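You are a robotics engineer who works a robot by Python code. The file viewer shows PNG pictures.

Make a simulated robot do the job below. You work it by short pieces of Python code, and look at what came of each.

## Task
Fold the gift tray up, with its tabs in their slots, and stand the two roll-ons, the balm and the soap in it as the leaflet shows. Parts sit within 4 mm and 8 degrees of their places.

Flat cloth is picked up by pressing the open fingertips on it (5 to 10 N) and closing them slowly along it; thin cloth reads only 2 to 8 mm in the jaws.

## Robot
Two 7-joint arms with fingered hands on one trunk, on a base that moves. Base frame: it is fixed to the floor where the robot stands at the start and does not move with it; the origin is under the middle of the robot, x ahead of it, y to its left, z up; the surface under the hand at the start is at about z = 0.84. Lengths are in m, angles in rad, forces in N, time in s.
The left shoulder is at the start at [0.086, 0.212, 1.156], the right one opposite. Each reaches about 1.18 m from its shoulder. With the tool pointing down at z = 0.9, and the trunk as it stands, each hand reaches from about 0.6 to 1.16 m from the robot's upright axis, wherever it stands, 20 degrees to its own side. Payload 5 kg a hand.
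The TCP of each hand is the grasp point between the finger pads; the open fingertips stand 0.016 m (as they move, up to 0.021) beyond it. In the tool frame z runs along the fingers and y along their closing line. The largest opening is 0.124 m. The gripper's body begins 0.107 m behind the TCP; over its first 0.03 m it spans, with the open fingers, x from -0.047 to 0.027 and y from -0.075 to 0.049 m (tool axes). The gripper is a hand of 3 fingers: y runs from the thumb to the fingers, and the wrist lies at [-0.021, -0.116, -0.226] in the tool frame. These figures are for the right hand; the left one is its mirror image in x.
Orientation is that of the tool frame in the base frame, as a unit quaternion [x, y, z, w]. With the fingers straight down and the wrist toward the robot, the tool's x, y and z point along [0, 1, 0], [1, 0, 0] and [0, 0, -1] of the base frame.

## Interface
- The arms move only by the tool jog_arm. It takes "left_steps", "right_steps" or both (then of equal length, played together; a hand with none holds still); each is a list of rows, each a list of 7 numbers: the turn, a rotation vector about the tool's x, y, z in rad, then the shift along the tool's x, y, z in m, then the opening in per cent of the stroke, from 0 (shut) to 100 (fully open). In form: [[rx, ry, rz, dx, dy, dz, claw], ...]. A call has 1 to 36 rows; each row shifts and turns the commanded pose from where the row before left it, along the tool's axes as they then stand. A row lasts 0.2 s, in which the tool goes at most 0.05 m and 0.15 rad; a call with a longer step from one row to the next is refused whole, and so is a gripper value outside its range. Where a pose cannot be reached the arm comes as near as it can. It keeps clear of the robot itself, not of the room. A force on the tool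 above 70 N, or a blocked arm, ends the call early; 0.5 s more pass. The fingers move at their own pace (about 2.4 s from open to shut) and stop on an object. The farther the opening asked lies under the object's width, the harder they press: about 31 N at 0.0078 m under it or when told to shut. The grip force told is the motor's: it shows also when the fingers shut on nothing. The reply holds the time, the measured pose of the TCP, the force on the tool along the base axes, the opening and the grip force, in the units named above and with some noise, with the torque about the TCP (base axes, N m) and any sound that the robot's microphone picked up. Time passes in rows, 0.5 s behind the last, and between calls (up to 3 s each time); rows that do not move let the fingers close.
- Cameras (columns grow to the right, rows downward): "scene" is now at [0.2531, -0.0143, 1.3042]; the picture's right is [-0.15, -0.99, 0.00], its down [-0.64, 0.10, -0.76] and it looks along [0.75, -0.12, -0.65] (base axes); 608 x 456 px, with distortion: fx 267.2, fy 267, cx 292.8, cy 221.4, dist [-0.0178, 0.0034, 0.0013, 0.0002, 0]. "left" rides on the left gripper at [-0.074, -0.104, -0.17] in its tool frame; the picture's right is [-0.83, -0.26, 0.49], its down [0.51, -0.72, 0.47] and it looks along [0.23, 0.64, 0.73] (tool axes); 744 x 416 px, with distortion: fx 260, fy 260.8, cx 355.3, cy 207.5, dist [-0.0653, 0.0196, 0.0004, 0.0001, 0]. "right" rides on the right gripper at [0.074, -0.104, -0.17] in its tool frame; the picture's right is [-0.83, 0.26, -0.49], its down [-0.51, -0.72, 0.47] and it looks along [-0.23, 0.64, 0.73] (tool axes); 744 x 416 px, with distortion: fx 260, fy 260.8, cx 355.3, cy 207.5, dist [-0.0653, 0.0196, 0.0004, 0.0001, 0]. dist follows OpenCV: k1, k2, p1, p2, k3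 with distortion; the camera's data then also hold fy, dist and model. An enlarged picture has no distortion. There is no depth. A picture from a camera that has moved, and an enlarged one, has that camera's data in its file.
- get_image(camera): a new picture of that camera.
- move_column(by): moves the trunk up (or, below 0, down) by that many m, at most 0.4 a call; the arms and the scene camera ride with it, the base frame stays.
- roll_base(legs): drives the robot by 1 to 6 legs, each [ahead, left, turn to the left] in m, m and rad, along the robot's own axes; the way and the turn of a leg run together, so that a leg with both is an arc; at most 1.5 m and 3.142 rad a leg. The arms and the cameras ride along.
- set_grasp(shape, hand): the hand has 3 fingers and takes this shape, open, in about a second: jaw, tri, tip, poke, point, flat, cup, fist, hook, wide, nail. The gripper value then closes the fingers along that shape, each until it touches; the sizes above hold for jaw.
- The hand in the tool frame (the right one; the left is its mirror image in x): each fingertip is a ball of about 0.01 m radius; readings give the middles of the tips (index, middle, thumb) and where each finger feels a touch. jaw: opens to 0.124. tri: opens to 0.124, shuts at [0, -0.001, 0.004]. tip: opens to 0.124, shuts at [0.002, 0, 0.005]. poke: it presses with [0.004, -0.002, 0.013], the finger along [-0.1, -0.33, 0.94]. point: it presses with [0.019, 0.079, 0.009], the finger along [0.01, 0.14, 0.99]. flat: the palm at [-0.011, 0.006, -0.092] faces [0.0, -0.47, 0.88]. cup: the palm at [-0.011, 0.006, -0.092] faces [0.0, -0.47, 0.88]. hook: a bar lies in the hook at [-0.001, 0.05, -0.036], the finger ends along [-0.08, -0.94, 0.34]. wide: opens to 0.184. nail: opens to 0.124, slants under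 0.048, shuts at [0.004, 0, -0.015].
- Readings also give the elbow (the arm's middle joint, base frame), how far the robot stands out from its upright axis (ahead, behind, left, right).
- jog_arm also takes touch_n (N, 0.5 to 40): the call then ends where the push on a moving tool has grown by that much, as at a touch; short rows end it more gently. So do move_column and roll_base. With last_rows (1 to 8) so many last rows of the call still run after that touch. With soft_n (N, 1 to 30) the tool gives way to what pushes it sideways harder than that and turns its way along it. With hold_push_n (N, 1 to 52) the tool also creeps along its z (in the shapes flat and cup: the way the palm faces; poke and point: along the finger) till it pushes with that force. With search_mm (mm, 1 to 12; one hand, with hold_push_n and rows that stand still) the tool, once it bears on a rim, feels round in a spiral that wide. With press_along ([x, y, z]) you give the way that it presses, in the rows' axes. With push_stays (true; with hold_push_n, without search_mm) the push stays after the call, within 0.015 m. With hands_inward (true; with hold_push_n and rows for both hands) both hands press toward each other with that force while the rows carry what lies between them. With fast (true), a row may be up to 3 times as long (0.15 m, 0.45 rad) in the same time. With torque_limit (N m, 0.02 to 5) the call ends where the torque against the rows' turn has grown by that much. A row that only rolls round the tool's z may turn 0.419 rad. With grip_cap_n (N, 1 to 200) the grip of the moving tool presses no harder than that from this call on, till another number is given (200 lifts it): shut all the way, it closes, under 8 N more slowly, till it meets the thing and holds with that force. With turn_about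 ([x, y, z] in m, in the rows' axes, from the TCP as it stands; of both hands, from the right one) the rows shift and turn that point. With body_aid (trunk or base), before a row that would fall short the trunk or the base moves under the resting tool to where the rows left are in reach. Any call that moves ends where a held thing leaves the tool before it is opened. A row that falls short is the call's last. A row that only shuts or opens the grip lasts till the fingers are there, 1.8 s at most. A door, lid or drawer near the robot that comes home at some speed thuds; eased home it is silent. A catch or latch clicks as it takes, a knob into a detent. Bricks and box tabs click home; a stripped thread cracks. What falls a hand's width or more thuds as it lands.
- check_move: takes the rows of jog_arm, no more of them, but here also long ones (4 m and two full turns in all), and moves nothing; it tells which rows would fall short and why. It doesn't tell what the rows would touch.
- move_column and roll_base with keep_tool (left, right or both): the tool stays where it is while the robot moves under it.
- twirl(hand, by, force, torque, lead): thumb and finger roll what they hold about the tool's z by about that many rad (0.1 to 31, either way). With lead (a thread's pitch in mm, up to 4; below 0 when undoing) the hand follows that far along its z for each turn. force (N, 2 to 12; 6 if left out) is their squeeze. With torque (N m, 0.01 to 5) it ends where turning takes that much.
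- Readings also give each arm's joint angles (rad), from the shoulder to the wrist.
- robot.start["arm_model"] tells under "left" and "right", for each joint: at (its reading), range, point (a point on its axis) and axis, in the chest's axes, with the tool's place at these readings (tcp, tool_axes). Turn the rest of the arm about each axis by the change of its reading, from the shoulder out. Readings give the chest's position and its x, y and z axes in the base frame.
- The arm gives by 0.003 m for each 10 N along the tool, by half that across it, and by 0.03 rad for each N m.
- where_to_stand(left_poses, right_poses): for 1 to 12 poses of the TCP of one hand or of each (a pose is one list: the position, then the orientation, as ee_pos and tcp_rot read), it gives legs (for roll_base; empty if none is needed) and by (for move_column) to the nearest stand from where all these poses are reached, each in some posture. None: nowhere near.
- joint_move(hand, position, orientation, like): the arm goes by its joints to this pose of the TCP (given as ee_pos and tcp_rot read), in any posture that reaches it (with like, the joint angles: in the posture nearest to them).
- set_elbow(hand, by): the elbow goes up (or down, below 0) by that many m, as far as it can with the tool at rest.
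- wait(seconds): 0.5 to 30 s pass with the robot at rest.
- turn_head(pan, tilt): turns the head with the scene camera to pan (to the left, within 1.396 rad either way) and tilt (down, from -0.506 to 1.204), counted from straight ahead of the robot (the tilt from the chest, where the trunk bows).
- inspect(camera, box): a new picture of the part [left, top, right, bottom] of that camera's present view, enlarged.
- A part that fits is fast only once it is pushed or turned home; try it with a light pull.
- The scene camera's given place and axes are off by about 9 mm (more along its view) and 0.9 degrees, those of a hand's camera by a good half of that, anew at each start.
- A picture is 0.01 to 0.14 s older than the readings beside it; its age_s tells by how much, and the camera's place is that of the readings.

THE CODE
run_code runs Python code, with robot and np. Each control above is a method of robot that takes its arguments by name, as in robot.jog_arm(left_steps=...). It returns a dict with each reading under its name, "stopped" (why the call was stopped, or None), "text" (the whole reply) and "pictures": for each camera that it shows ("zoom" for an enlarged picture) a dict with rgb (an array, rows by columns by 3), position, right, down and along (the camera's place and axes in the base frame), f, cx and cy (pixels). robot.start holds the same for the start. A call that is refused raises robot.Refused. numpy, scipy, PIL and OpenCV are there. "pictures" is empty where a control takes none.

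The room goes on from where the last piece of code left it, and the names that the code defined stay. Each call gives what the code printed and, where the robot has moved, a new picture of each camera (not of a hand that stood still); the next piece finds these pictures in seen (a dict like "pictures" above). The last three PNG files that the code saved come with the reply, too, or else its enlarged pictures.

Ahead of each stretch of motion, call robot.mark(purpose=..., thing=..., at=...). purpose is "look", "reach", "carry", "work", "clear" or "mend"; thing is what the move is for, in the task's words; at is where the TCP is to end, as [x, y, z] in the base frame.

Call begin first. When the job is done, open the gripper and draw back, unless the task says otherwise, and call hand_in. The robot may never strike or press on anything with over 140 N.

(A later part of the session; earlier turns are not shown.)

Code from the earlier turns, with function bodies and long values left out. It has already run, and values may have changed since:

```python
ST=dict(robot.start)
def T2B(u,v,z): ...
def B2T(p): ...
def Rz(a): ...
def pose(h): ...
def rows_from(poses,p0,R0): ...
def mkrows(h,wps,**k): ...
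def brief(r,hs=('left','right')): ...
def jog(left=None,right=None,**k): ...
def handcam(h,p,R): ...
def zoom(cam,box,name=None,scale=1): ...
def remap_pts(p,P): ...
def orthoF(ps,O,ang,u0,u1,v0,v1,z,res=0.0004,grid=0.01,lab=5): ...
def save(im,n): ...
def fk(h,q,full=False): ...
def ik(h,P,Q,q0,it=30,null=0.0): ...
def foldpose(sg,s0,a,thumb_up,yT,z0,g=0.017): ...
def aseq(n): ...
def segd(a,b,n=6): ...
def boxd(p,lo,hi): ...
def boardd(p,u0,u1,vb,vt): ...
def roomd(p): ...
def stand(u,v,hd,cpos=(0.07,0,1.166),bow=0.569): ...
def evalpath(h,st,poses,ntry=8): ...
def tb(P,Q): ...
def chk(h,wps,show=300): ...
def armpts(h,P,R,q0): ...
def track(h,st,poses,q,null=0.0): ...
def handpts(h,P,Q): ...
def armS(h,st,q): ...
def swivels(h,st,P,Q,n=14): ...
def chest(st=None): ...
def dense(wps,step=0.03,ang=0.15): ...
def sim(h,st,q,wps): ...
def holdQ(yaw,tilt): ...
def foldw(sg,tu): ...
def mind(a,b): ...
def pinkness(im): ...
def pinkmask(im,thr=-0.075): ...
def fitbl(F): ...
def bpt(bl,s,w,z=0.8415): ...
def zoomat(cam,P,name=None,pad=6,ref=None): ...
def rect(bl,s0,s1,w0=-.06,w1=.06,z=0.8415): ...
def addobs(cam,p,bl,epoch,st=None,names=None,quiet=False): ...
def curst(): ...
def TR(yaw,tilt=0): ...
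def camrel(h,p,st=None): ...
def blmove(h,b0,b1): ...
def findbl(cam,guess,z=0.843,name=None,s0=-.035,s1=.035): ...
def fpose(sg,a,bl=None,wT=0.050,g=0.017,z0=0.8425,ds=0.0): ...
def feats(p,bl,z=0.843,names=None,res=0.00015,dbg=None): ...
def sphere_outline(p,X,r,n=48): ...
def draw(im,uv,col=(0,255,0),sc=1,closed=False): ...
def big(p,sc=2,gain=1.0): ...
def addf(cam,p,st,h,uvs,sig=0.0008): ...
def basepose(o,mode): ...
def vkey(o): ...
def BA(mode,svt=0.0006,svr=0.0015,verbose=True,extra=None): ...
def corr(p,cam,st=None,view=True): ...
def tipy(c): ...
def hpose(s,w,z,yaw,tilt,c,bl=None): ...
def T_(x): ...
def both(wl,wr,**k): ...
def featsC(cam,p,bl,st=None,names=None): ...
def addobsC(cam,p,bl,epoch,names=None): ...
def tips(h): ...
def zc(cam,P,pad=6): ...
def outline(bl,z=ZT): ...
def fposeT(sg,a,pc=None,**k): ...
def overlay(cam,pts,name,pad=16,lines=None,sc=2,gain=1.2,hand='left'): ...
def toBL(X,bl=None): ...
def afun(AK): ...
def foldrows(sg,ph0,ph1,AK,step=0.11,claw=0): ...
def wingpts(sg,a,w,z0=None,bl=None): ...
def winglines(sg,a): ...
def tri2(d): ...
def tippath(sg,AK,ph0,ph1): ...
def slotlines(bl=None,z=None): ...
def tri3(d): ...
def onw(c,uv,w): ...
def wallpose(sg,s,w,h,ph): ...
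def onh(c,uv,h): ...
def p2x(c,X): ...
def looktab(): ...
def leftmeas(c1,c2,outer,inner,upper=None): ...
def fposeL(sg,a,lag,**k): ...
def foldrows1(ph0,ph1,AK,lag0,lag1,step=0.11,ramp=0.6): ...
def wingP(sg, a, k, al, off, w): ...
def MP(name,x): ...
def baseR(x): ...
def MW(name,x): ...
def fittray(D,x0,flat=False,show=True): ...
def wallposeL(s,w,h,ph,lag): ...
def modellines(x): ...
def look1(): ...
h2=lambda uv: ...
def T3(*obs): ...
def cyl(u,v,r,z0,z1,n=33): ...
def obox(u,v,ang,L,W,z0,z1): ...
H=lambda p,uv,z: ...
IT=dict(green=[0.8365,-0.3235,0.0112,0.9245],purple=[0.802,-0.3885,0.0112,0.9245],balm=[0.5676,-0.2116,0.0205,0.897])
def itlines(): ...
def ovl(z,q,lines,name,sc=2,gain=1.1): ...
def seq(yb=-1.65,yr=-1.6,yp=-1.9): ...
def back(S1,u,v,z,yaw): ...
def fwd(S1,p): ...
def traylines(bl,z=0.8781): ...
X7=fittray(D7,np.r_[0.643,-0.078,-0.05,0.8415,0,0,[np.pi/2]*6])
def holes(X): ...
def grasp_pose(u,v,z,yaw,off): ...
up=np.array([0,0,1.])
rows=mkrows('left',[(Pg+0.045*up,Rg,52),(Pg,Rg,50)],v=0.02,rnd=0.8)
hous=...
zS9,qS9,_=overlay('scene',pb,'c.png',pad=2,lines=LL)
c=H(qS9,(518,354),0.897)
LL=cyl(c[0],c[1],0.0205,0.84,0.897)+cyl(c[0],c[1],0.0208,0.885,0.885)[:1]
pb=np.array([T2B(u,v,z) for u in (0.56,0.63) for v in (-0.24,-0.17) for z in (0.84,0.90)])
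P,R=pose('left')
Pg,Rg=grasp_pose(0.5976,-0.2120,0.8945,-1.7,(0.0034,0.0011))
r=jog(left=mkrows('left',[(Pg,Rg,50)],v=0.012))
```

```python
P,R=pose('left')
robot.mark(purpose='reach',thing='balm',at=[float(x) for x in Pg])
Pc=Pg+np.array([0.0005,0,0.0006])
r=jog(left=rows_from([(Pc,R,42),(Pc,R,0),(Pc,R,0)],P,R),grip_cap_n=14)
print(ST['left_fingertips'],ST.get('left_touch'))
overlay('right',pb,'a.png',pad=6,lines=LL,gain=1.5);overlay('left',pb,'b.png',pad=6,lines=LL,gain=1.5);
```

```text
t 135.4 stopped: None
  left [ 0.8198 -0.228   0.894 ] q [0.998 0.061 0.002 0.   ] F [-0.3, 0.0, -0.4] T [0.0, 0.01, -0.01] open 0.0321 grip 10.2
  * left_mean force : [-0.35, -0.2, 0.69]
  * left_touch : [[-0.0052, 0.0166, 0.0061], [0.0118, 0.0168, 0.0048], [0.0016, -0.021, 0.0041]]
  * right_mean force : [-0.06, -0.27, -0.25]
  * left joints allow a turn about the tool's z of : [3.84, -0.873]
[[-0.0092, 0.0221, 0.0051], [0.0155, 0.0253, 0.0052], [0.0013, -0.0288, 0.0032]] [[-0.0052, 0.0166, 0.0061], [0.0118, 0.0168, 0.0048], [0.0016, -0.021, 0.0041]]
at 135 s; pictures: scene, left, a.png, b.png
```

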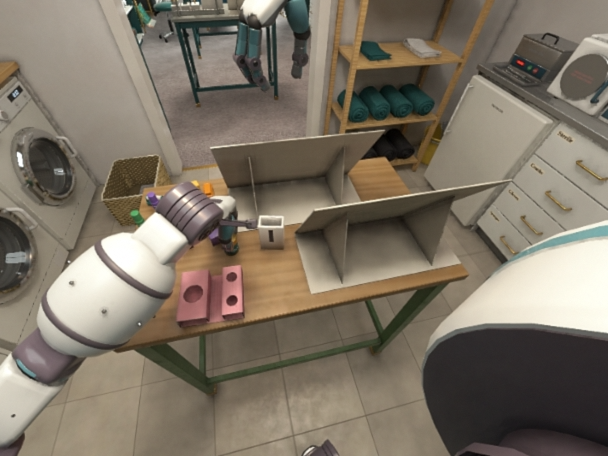

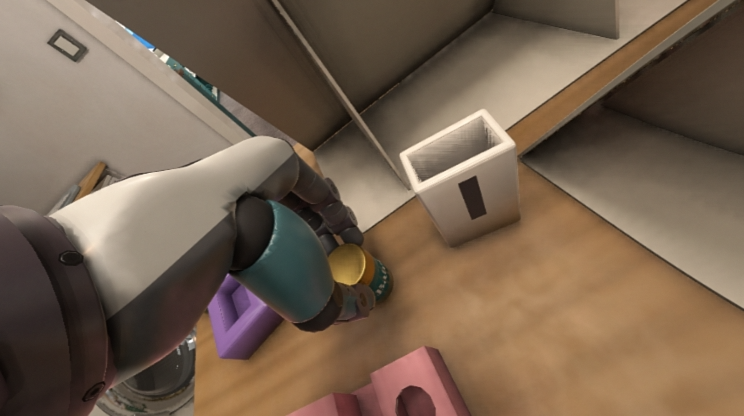

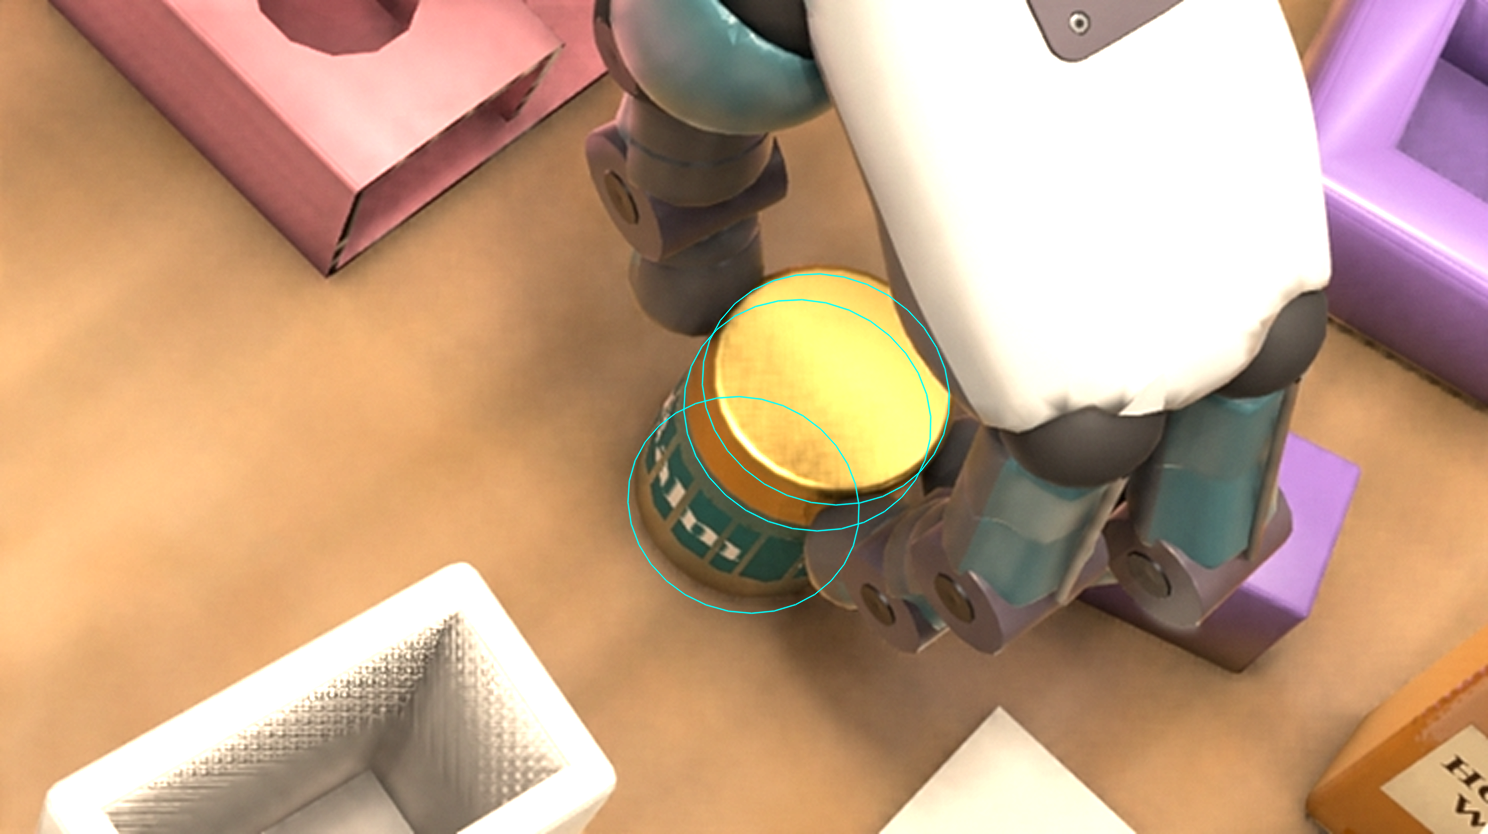

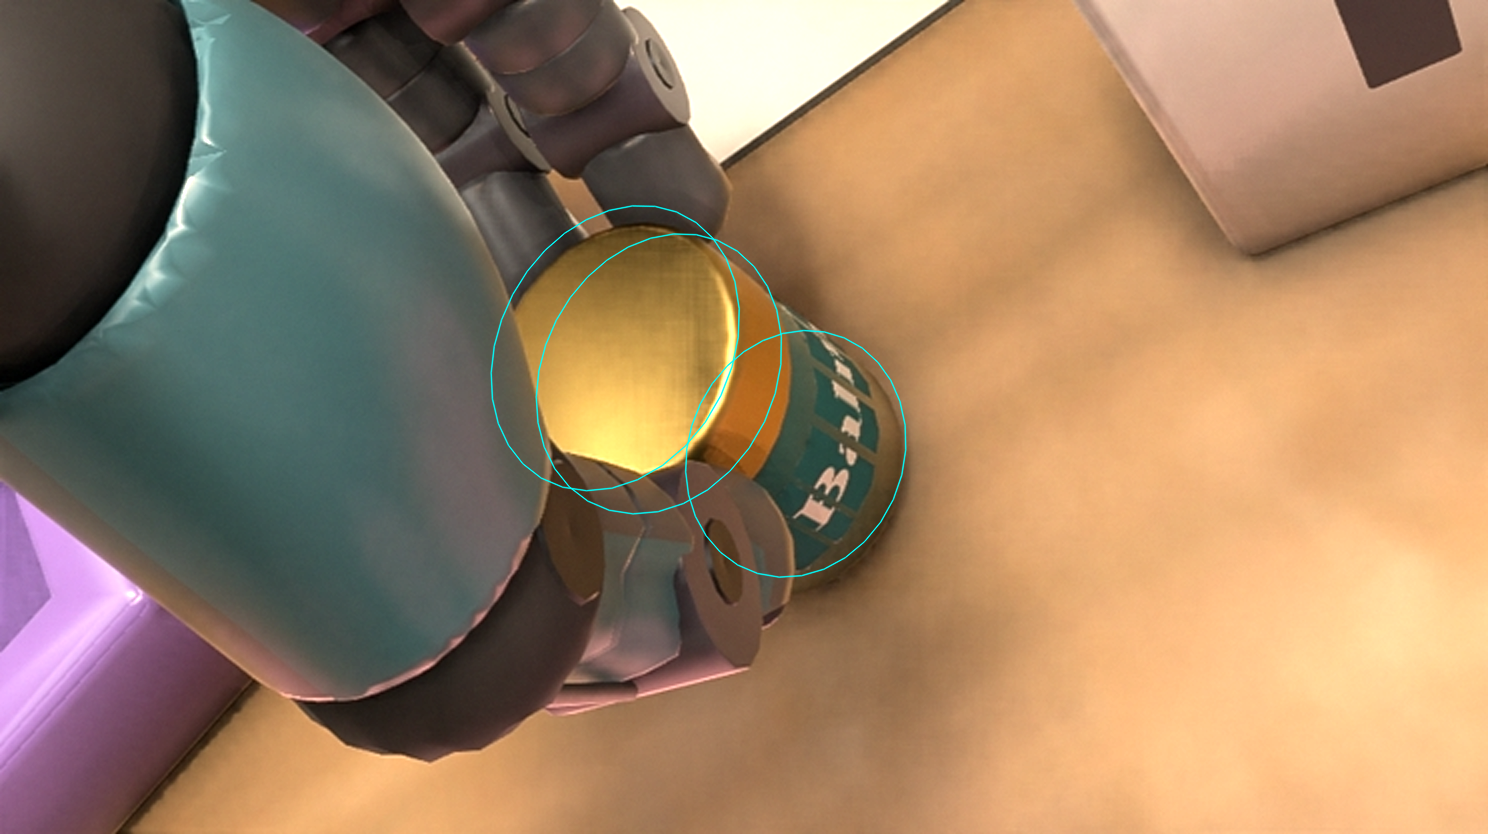

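```python
P,R=pose('left');ZB=P[2]   # TCP height with the balm's foot on the table
offB=(0.0035,-0.0012)
Ph,Rh=grasp_pose(0.6912,-0.0810,ZB+0.046,-1.75,offB)
robot.mark(purpose='carry',thing='balm',at=[float(Ph[0]),float(Ph[1]),float(ZB+0.003)])
rows=mkrows('left',[(P+0.058*up,R,0),(Ph+0.012*up,Rh,0),(Ph,Rh,0)],v=0.02,rnd=1.0);print(len(rows))
r=jog(left=rows)
print(ST['left_fingertips'],Ph)
def held(off,r_,zb,zt,tilt=(0,0)):
    P,R=pose('left');a=np.linspace(0,2*np.pi,33)
    return [P+R.apply(np.stack([off[0]+tilt[0]*z+r_*np.cos(a),off[1]+tilt[1]*z+r_*np.sin(a),0*a+z],1)) for z in(zb,zt)]
LL=held(offB,0.0205,ZB-0.8405,ZB-0.897)+holes(X7)
pb=np.array([T2B(u,v,z) for u in (0.66,0.725) for v in (-0.11,-0.05) for z in (0.87,0.945)])
zRa,qRa,_=overlay('right',pb,'a.png',pad=4,lines=LL,gain=1.3);zLa,qLa,_=overlay('left',pb,'b.png',pad=4,lines=LL,gain=1.3);zSa,qSa,_=overlay('scene',pb,'c.png',pad=4,lines=LL);
```

```text
14
t 138.7 stopped: None
  left [ 0.8788 -0.0804  0.9398] q [ 0.999  0.037  0.    -0.001] F [0.3, 0.4, -1.4] T [0.0, 0.0, -0.01] open 0.031 grip 14.1
  * left_touch : [[-0.0046, 0.018, 0.0061], [0.0124, 0.0181, 0.0053], [0.0008, -0.021, 0.0044]]
  * left joints allow a turn about the tool's z of : [4.014, -0.698]
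[[-0.008, 0.0224, 0.0052], [0.0149, 0.0241, 0.0032], [0.0005, -0.0293, 0.0028]] [ 0.8773 -0.0799  0.94  ]
at 139 s; pictures: scene, left, a.png, b.png, c.png
```

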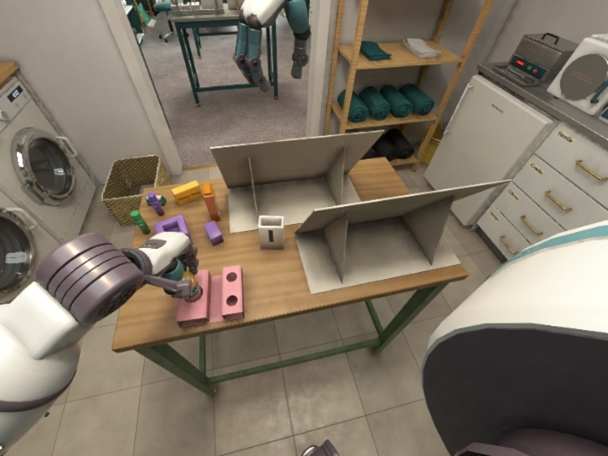

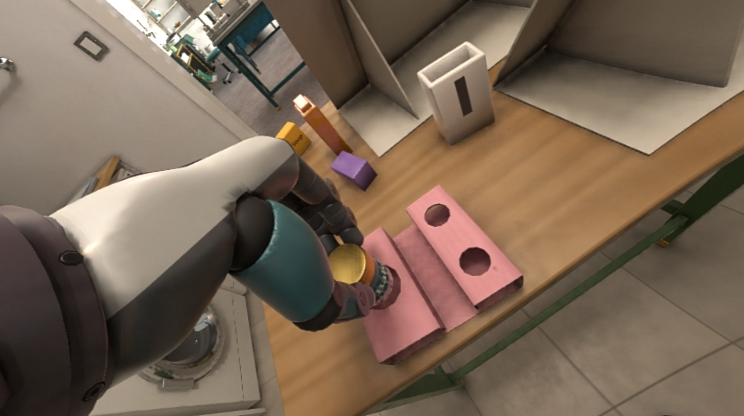

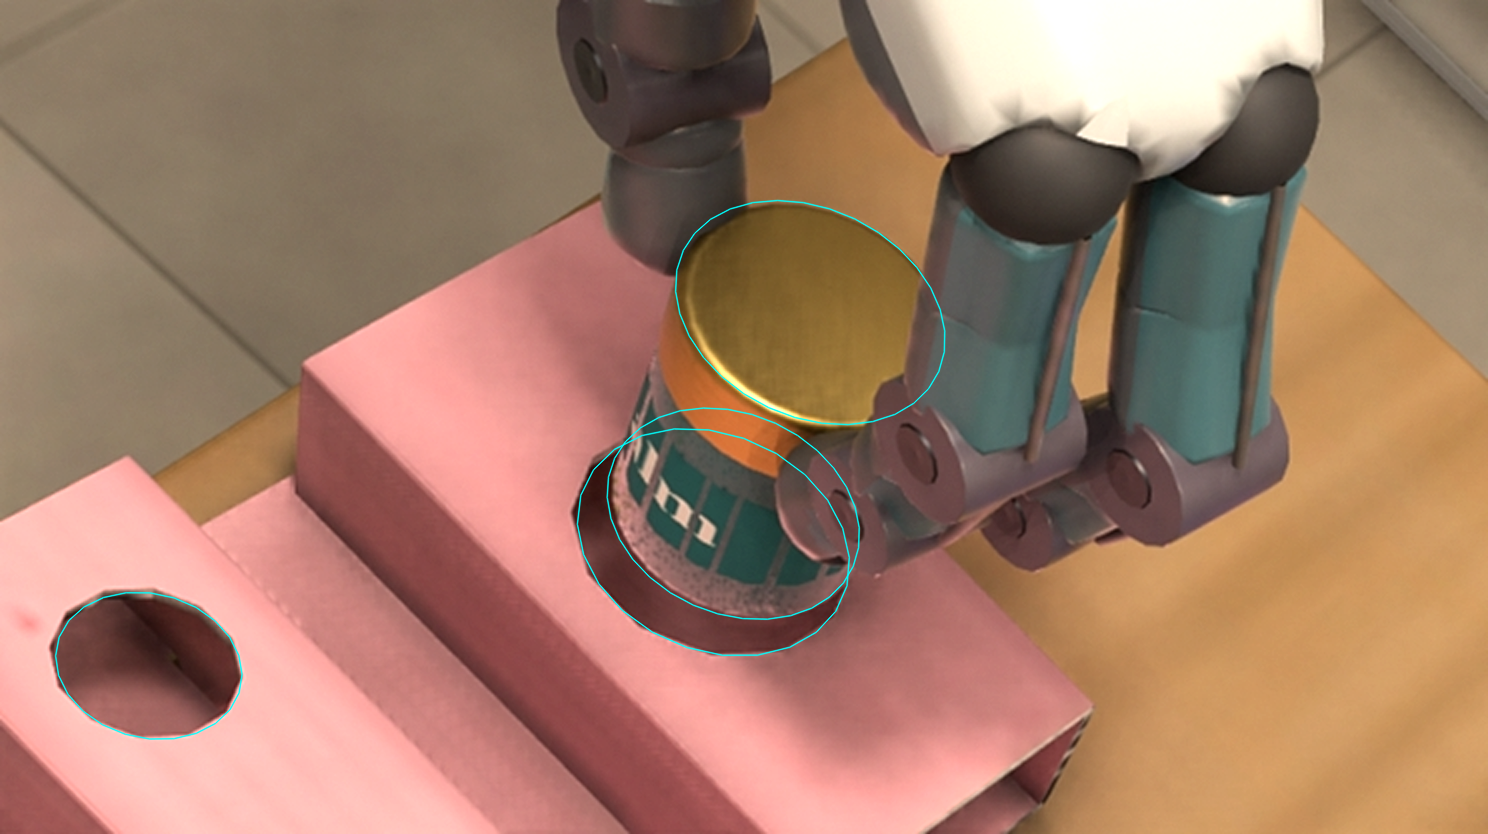

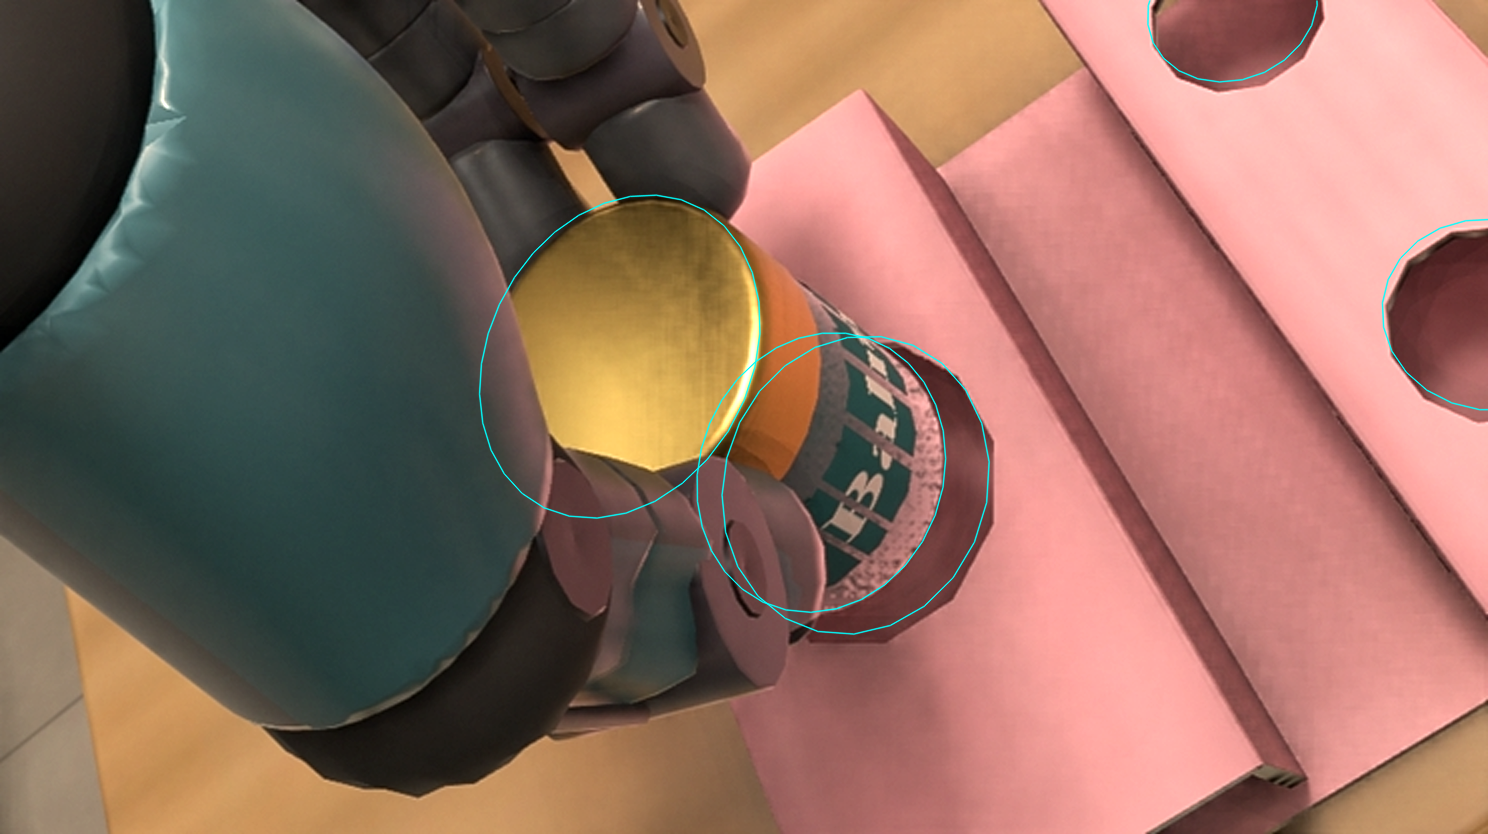

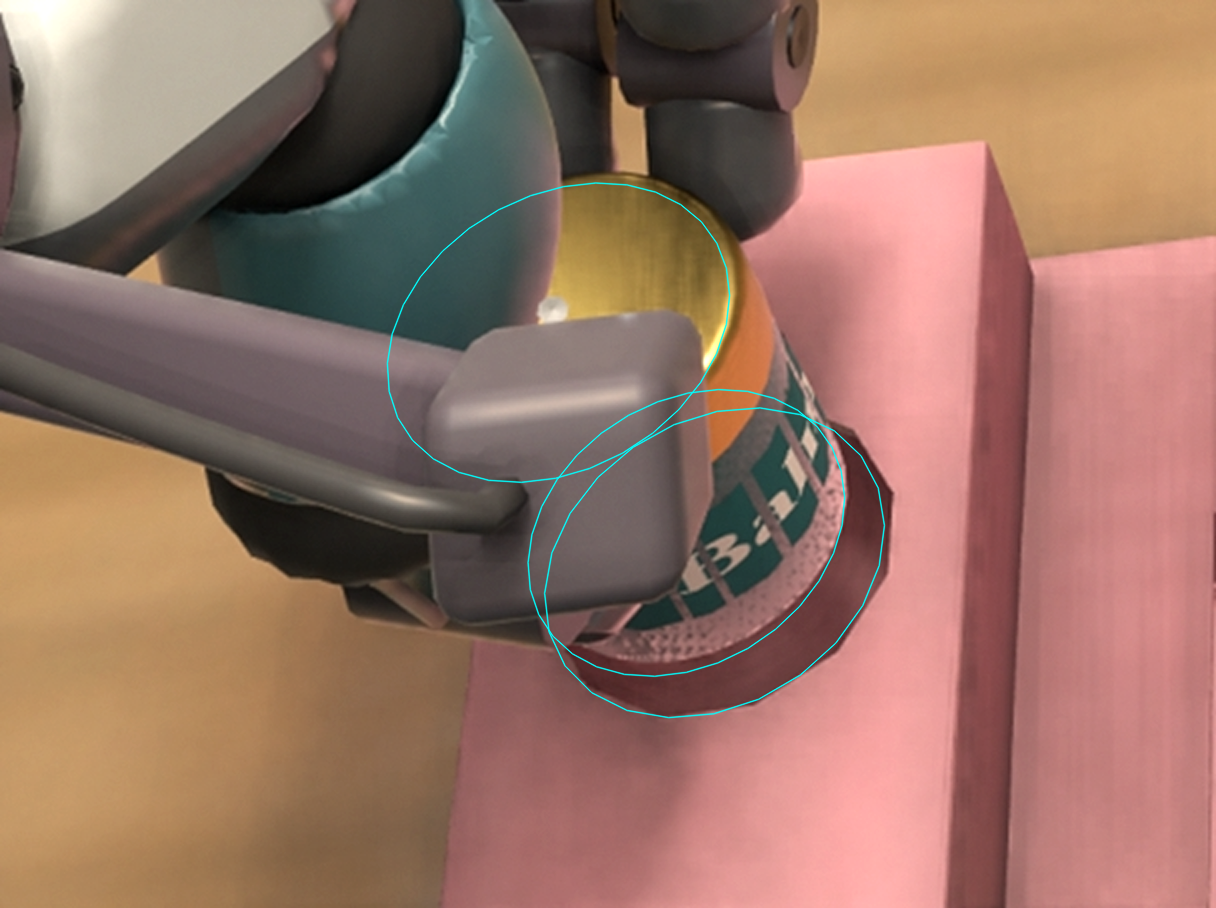

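```python
P,R=pose('left')
Pt=Ph+np.array([0,0.0004,0]);Pt[2]=ZB+0.002
robot.mark(purpose='carry',thing='balm',at=[float(x) for x in Pt])
zz=[0.9365,0.932,0.927,0.922,0.917,0.912,0.907,0.9025,0.8995,0.8975,0.896]
r=jog(left=rows_from([(np.r_[Pt[:2],z_],R,0) for z_ in zz],P,R),touch_n=2.5)
print(ST['left_fingertips'])
LL=held(offB,0.0205,ZB-0.8405,ZB-0.897)+holes(X7)
pb=np.array([T2B(u,v,z) for u in (0.65,0.735) for v in (-0.13,-0.03) for z in (0.86,0.91)])
overlay('right',pb,'a.png',pad=4,lines=LL,gain=1.3);overlay('left',pb,'b.png',pad=4,lines=LL,gain=1.3);
```

```text
t 141.7 stopped: stopped in row 11 (left hand): the force on the tool changed by as much as was asked; the commanded pose now lies on the row's line, as far along as the tool got
  left [ 0.8767 -0.0795  0.8986] q [ 0.999  0.037  0.    -0.001] F [0.4, -0.2, 1.1] T [0.02, -0.02, -0.02] open 0.031 grip 13.9
  * left_touch : [[-0.0051, 0.0173, 0.0055], [0.0115, 0.0183, 0.0047], [0.0007, -0.0207, 0.0043]]
  * left joints allow a turn about the tool's z of : [4.014, -0.873]
  * stopped in row 11 (left hand) : the force on the tool changed by as much as was asked; the commanded pose now lies on the row's line, as far along as the tool got
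[[-0.008, 0.0224, 0.0052], [0.0149, 0.0241, 0.0032], [0.0005, -0.0293, 0.0028]]
at 142 s; pictures: scene, left, a.png, b.png
```

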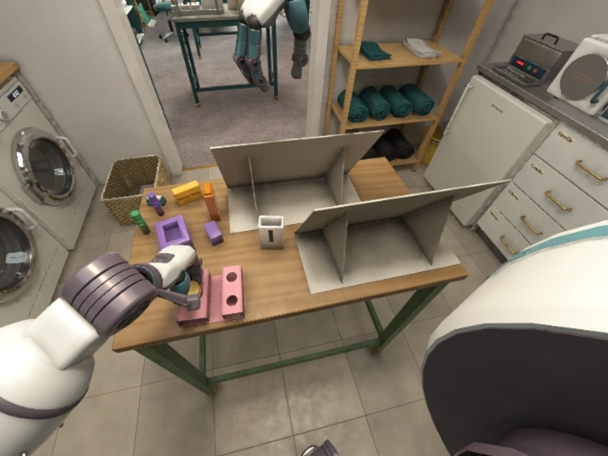

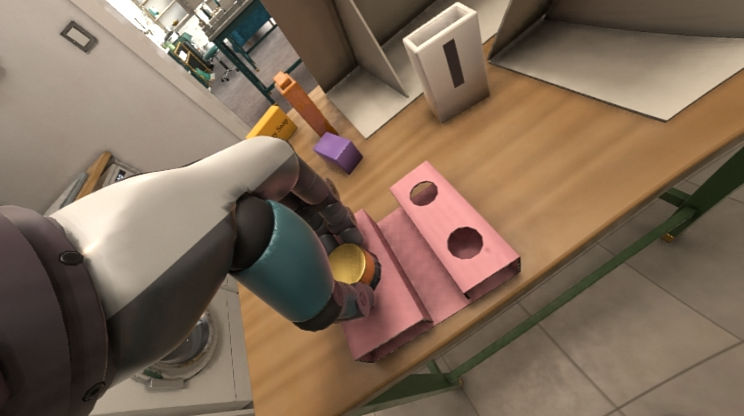

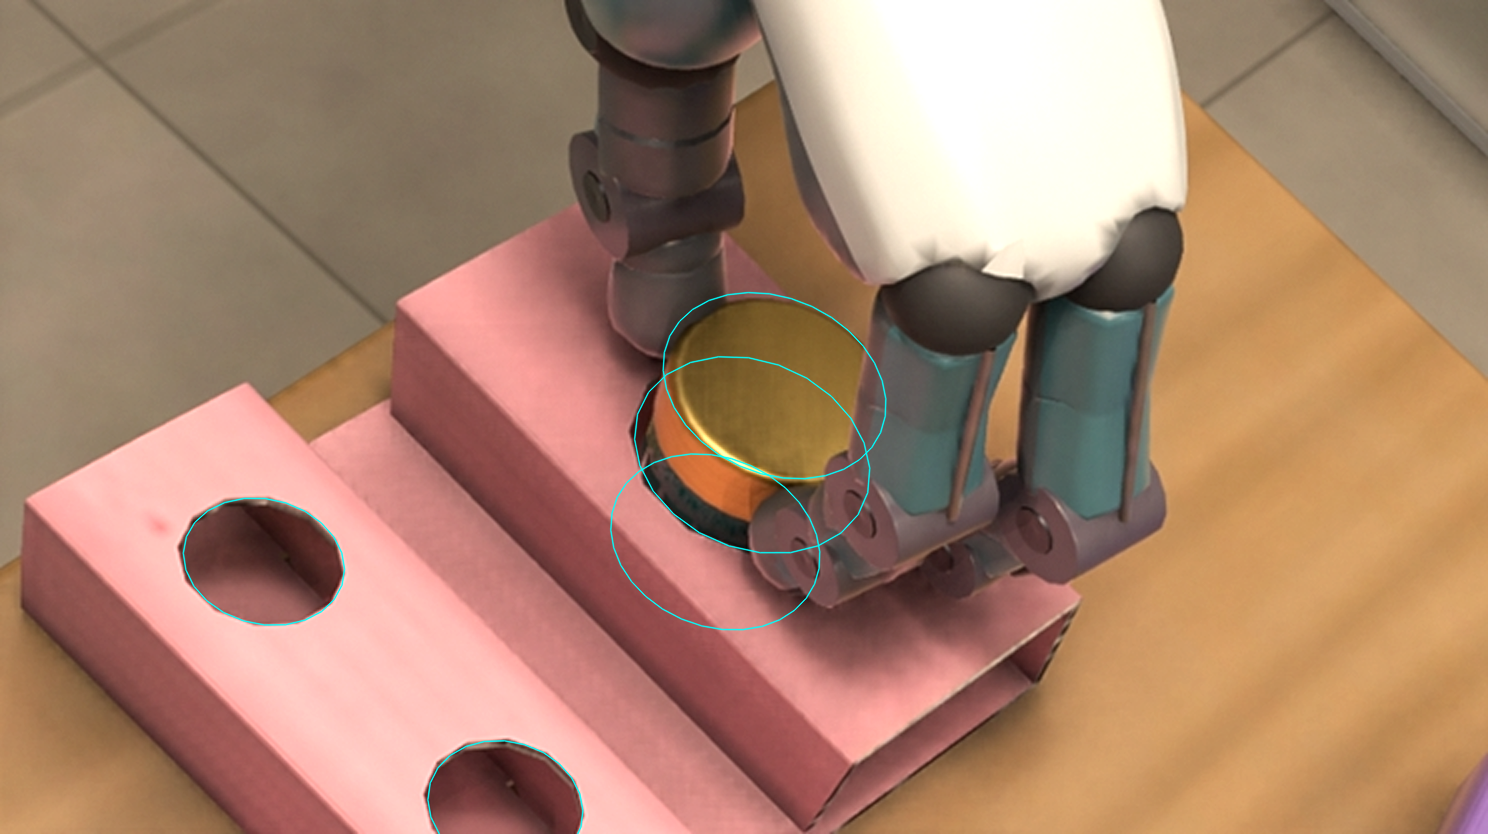

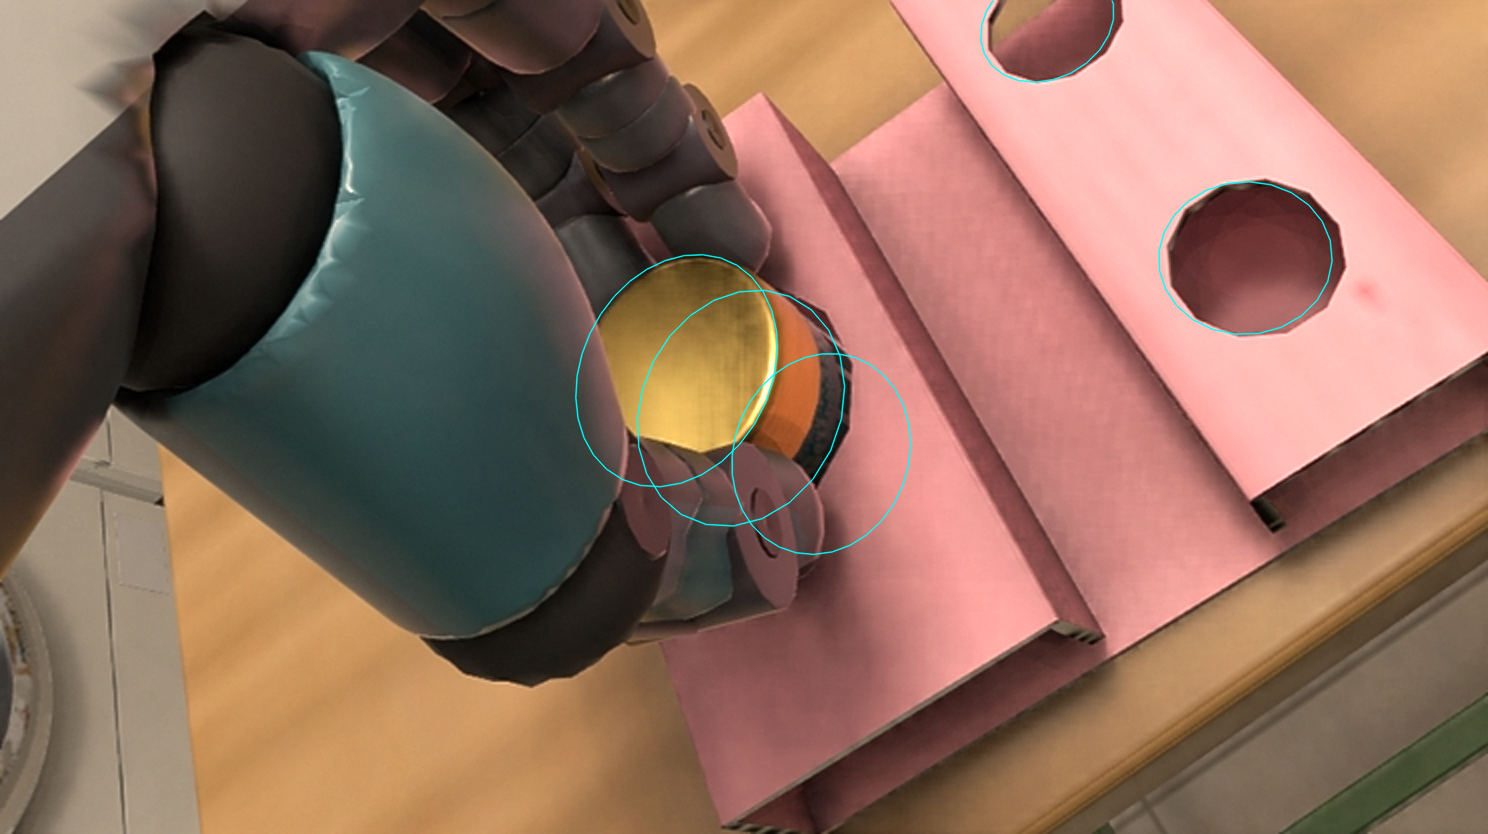

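```python
P,R=pose('left')
robot.mark(purpose='clear',thing='balm',at=[float(x) for x in P+0.03*up])
r=jog(left=rows_from([(P,R,42)],P,R))
P,R=pose('left')
offR=(0.0034,0.0)
Pg,Rg=grasp_pose(0.8365,-0.3235,0.9185,-1.6,offR)
robot.mark(purpose='reach',thing='green roll-on',at=[float(x) for x in Pg])
rows=mkrows('left',[(P+0.06*up,R,42),(Pg+0.055*up,Rg,38),(Pg+0.032*up,Rg,38)],v=0.035,rnd=0.8);print(len(rows))
r=jog(left=rows)
print(Pg)
pb=np.array([T2B(u,v,z) for u in (0.79,0.86) for v in (-0.40,-0.30) for z in (0.84,0.94)])
overlay('left',pb,'a.png',pad=4,lines=itlines(),gain=1.3);overlay('scene',pb,'b.png',pad=4,lines=itlines());
pb=np.array([T2B(u,v,z) for u in (0.57,0.735) for v in (-0.145,-0.01) for z in (0.85,0.90)])
overlay('right',pb,'c.png',pad=2,lines=holes(X7)+modellines(X7)+cyl(0.691,-0.081,0.0205,0.9,0.9),gain=1.1);
```

```text
t 143.0 stopped: None
  left [ 0.8754 -0.0797  0.8977] q [ 0.999  0.037  0.    -0.001] F [0.4, 0.9, 0.8] T [-0.02, -0.01, -0.04] open 0.0507 grip 0.1
  * left_mean force : [0.13, 0.17, 0.48]
  * right_mean force : [0.14, 0.1, 0.16]
  * left joints allow a turn about the tool's z of : [4.014, -0.873]
13
t 146.1 stopped: None
  left [ 1.0789 -0.2775  0.9504] q [0.994 0.107 0.    0.001] F [-0.1, -0.2, 0.1] T [-0.02, 0.02, 0.0] open 0.0471 grip 0.0
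  * left joints allow a turn about the tool's z of : [3.142, -2.618]
[ 1.0782 -0.2782  0.9185]
at 146 s; pictures: scene, left, a.png, b.png, c.png
```

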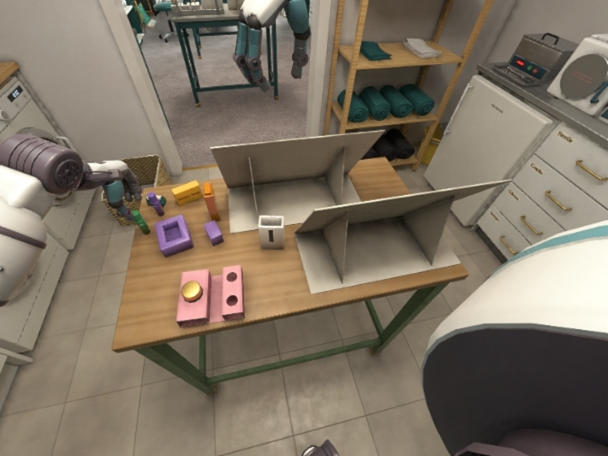

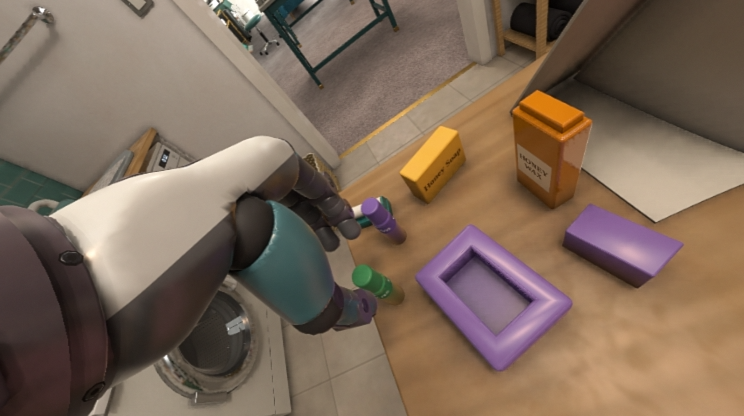

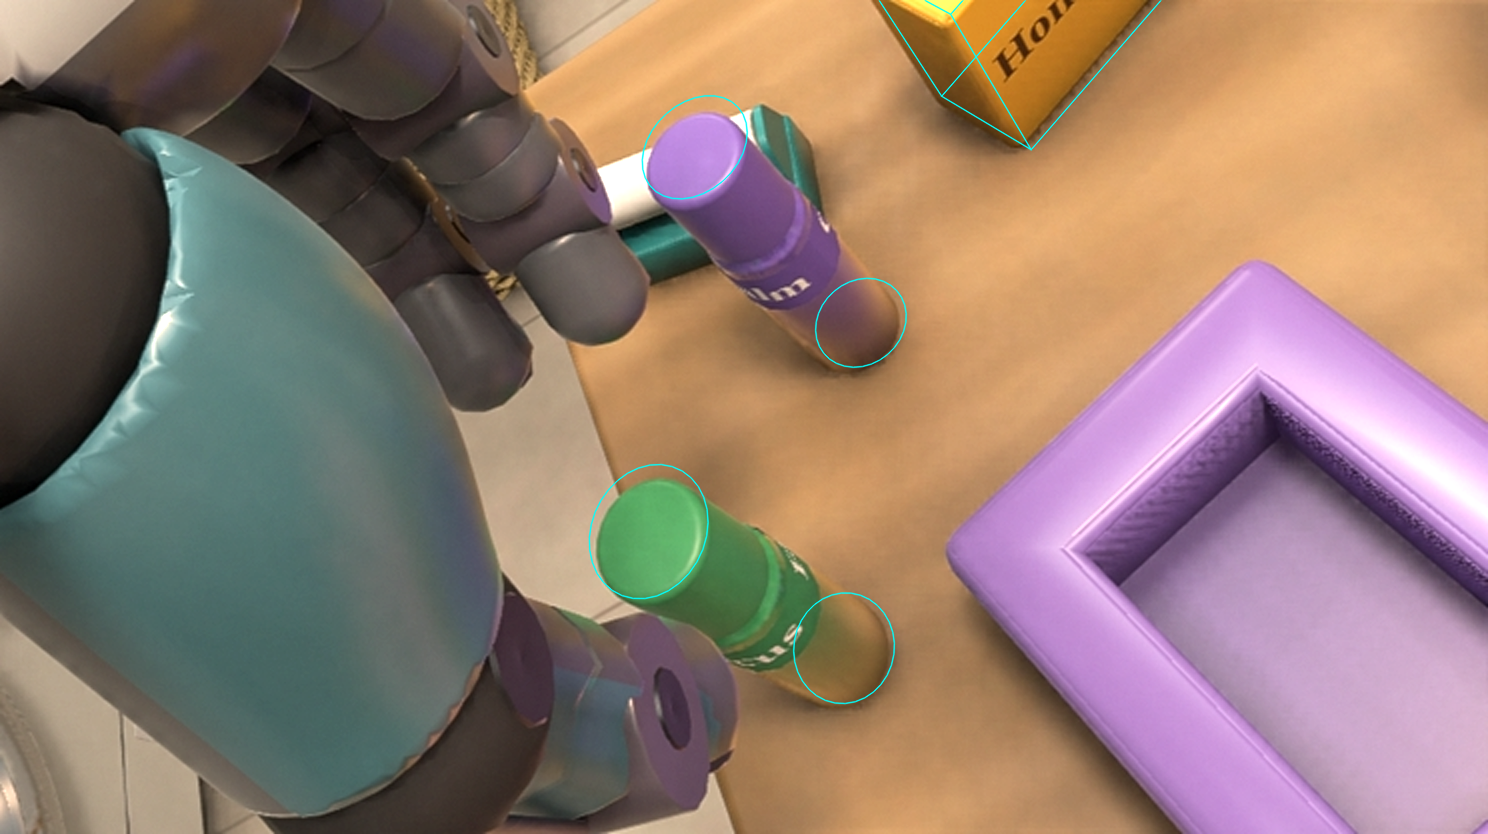

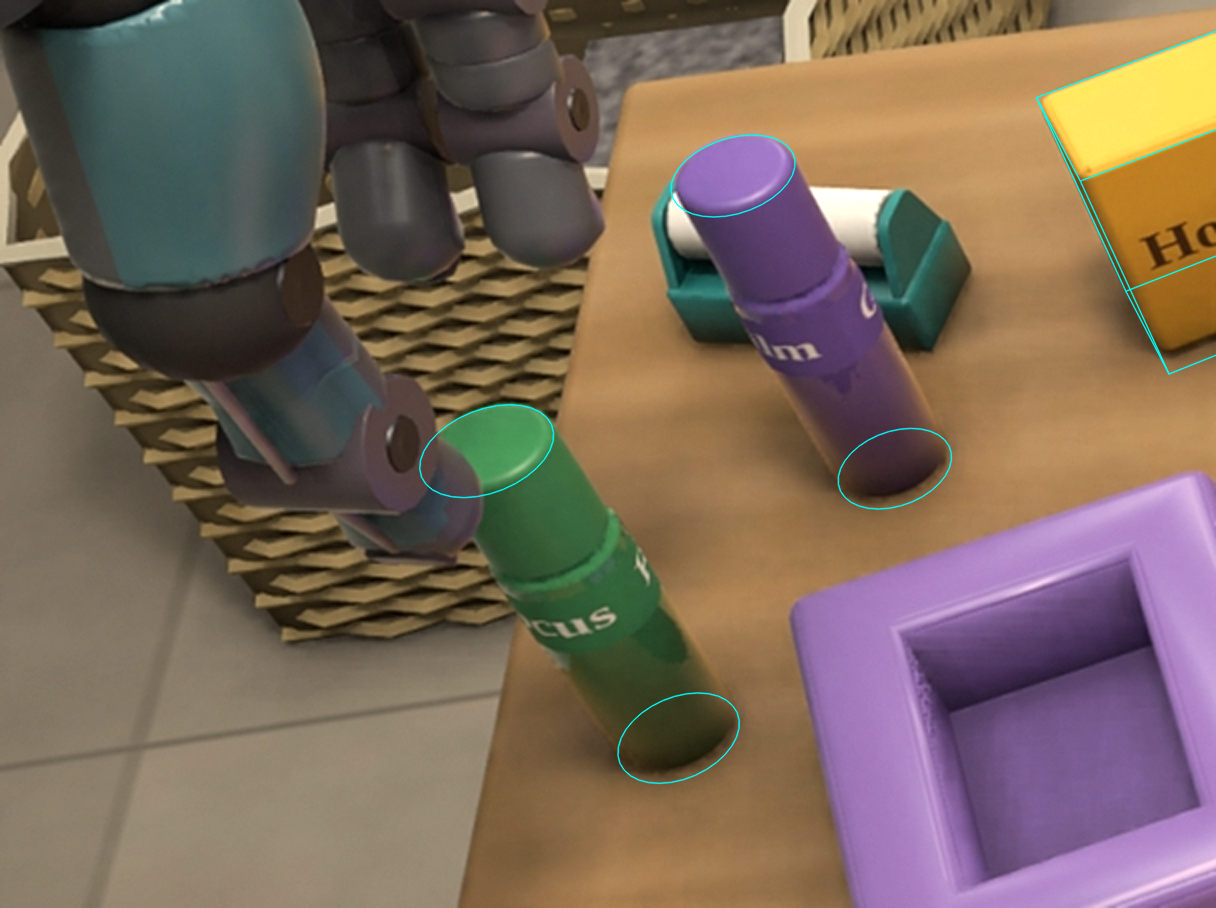

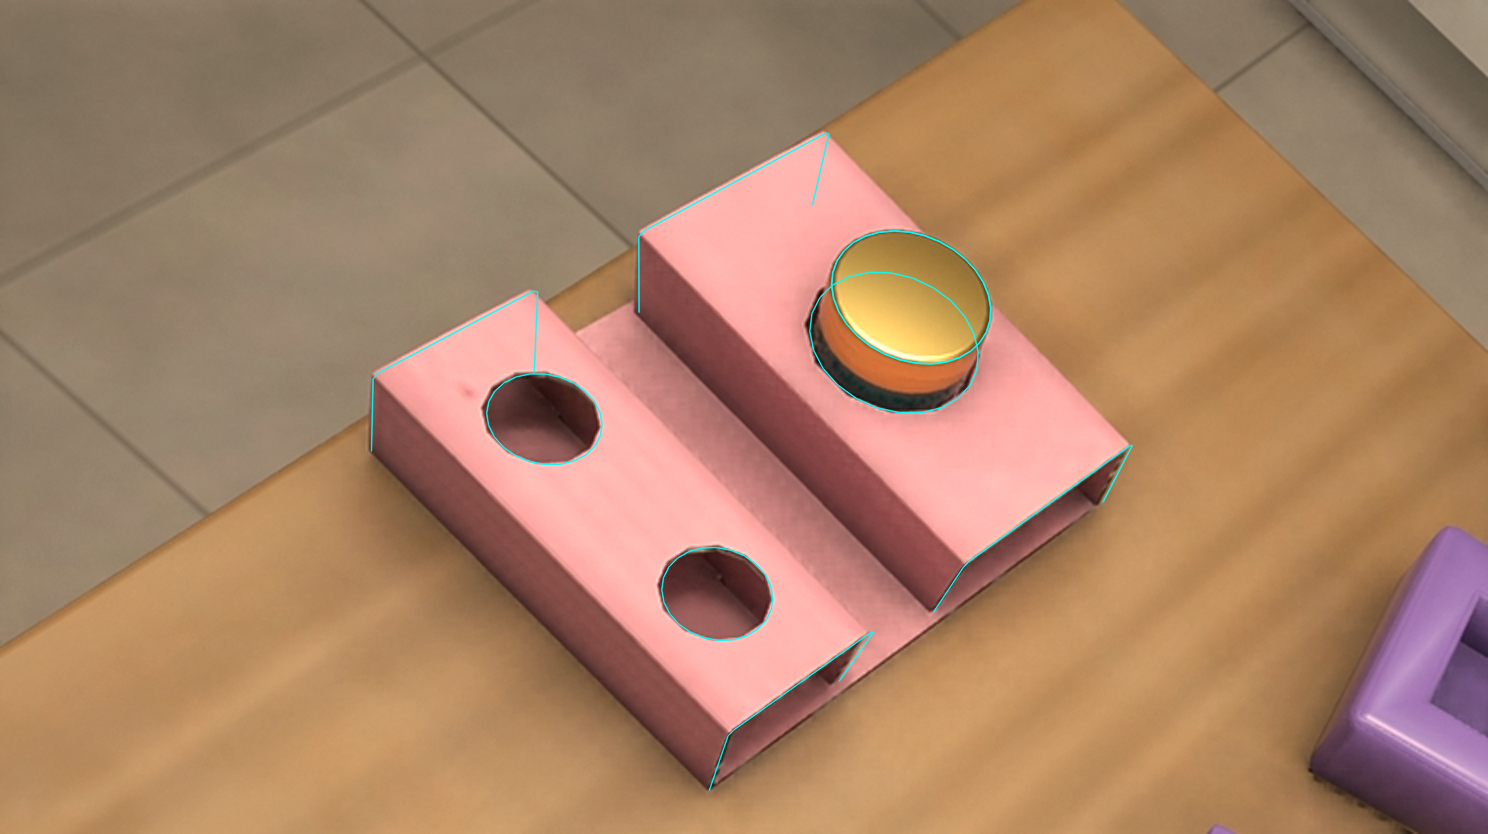

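```python
IT['green'][:2]=[0.8365,-0.3226];IT['purple'][:2]=[0.802,-0.3872];IT['green'][3]=IT['purple'][3]=0.924
IT['balm']=[0.691,-0.081,0.0205,0.900]
Pg,Rg=grasp_pose(0.8365,-0.3226,0.9180,-1.6,offR)
robot.mark(purpose='reach',thing='green roll-on',at=[float(x) for x in Pg])
r=jog(left=mkrows('left',[(Pg,Rg,34)],v=0.008,n=6),touch_n=2.5)
print(Pg,ST['left_fingertips'])
pb=np.array([T2B(u,v,z) for u in (0.81,0.86) for v in (-0.36,-0.29) for z in (0.84,0.93)])
overlay('left',pb,'a.png',pad=4,lines=itlines(),gain=1.3);
```

```text
t 147.9 stopped: None
  left [ 1.0763 -0.2792  0.9197] q [0.994 0.112 0.    0.002] F [0.6, 0.0, -0.2] T [0.04, -0.04, -0.01] open 0.0423 grip 0.0
  * left joints allow a turn about the tool's z of : [3.142, -1.396]
[ 1.078  -0.2774  0.918 ] [[-0.0073, 0.0311, 0.0051], [0.015, 0.031, 0.0052], [-0.0002, -0.0324, 0.0042]]
at 148 s; pictures: scene, left, a.png
```

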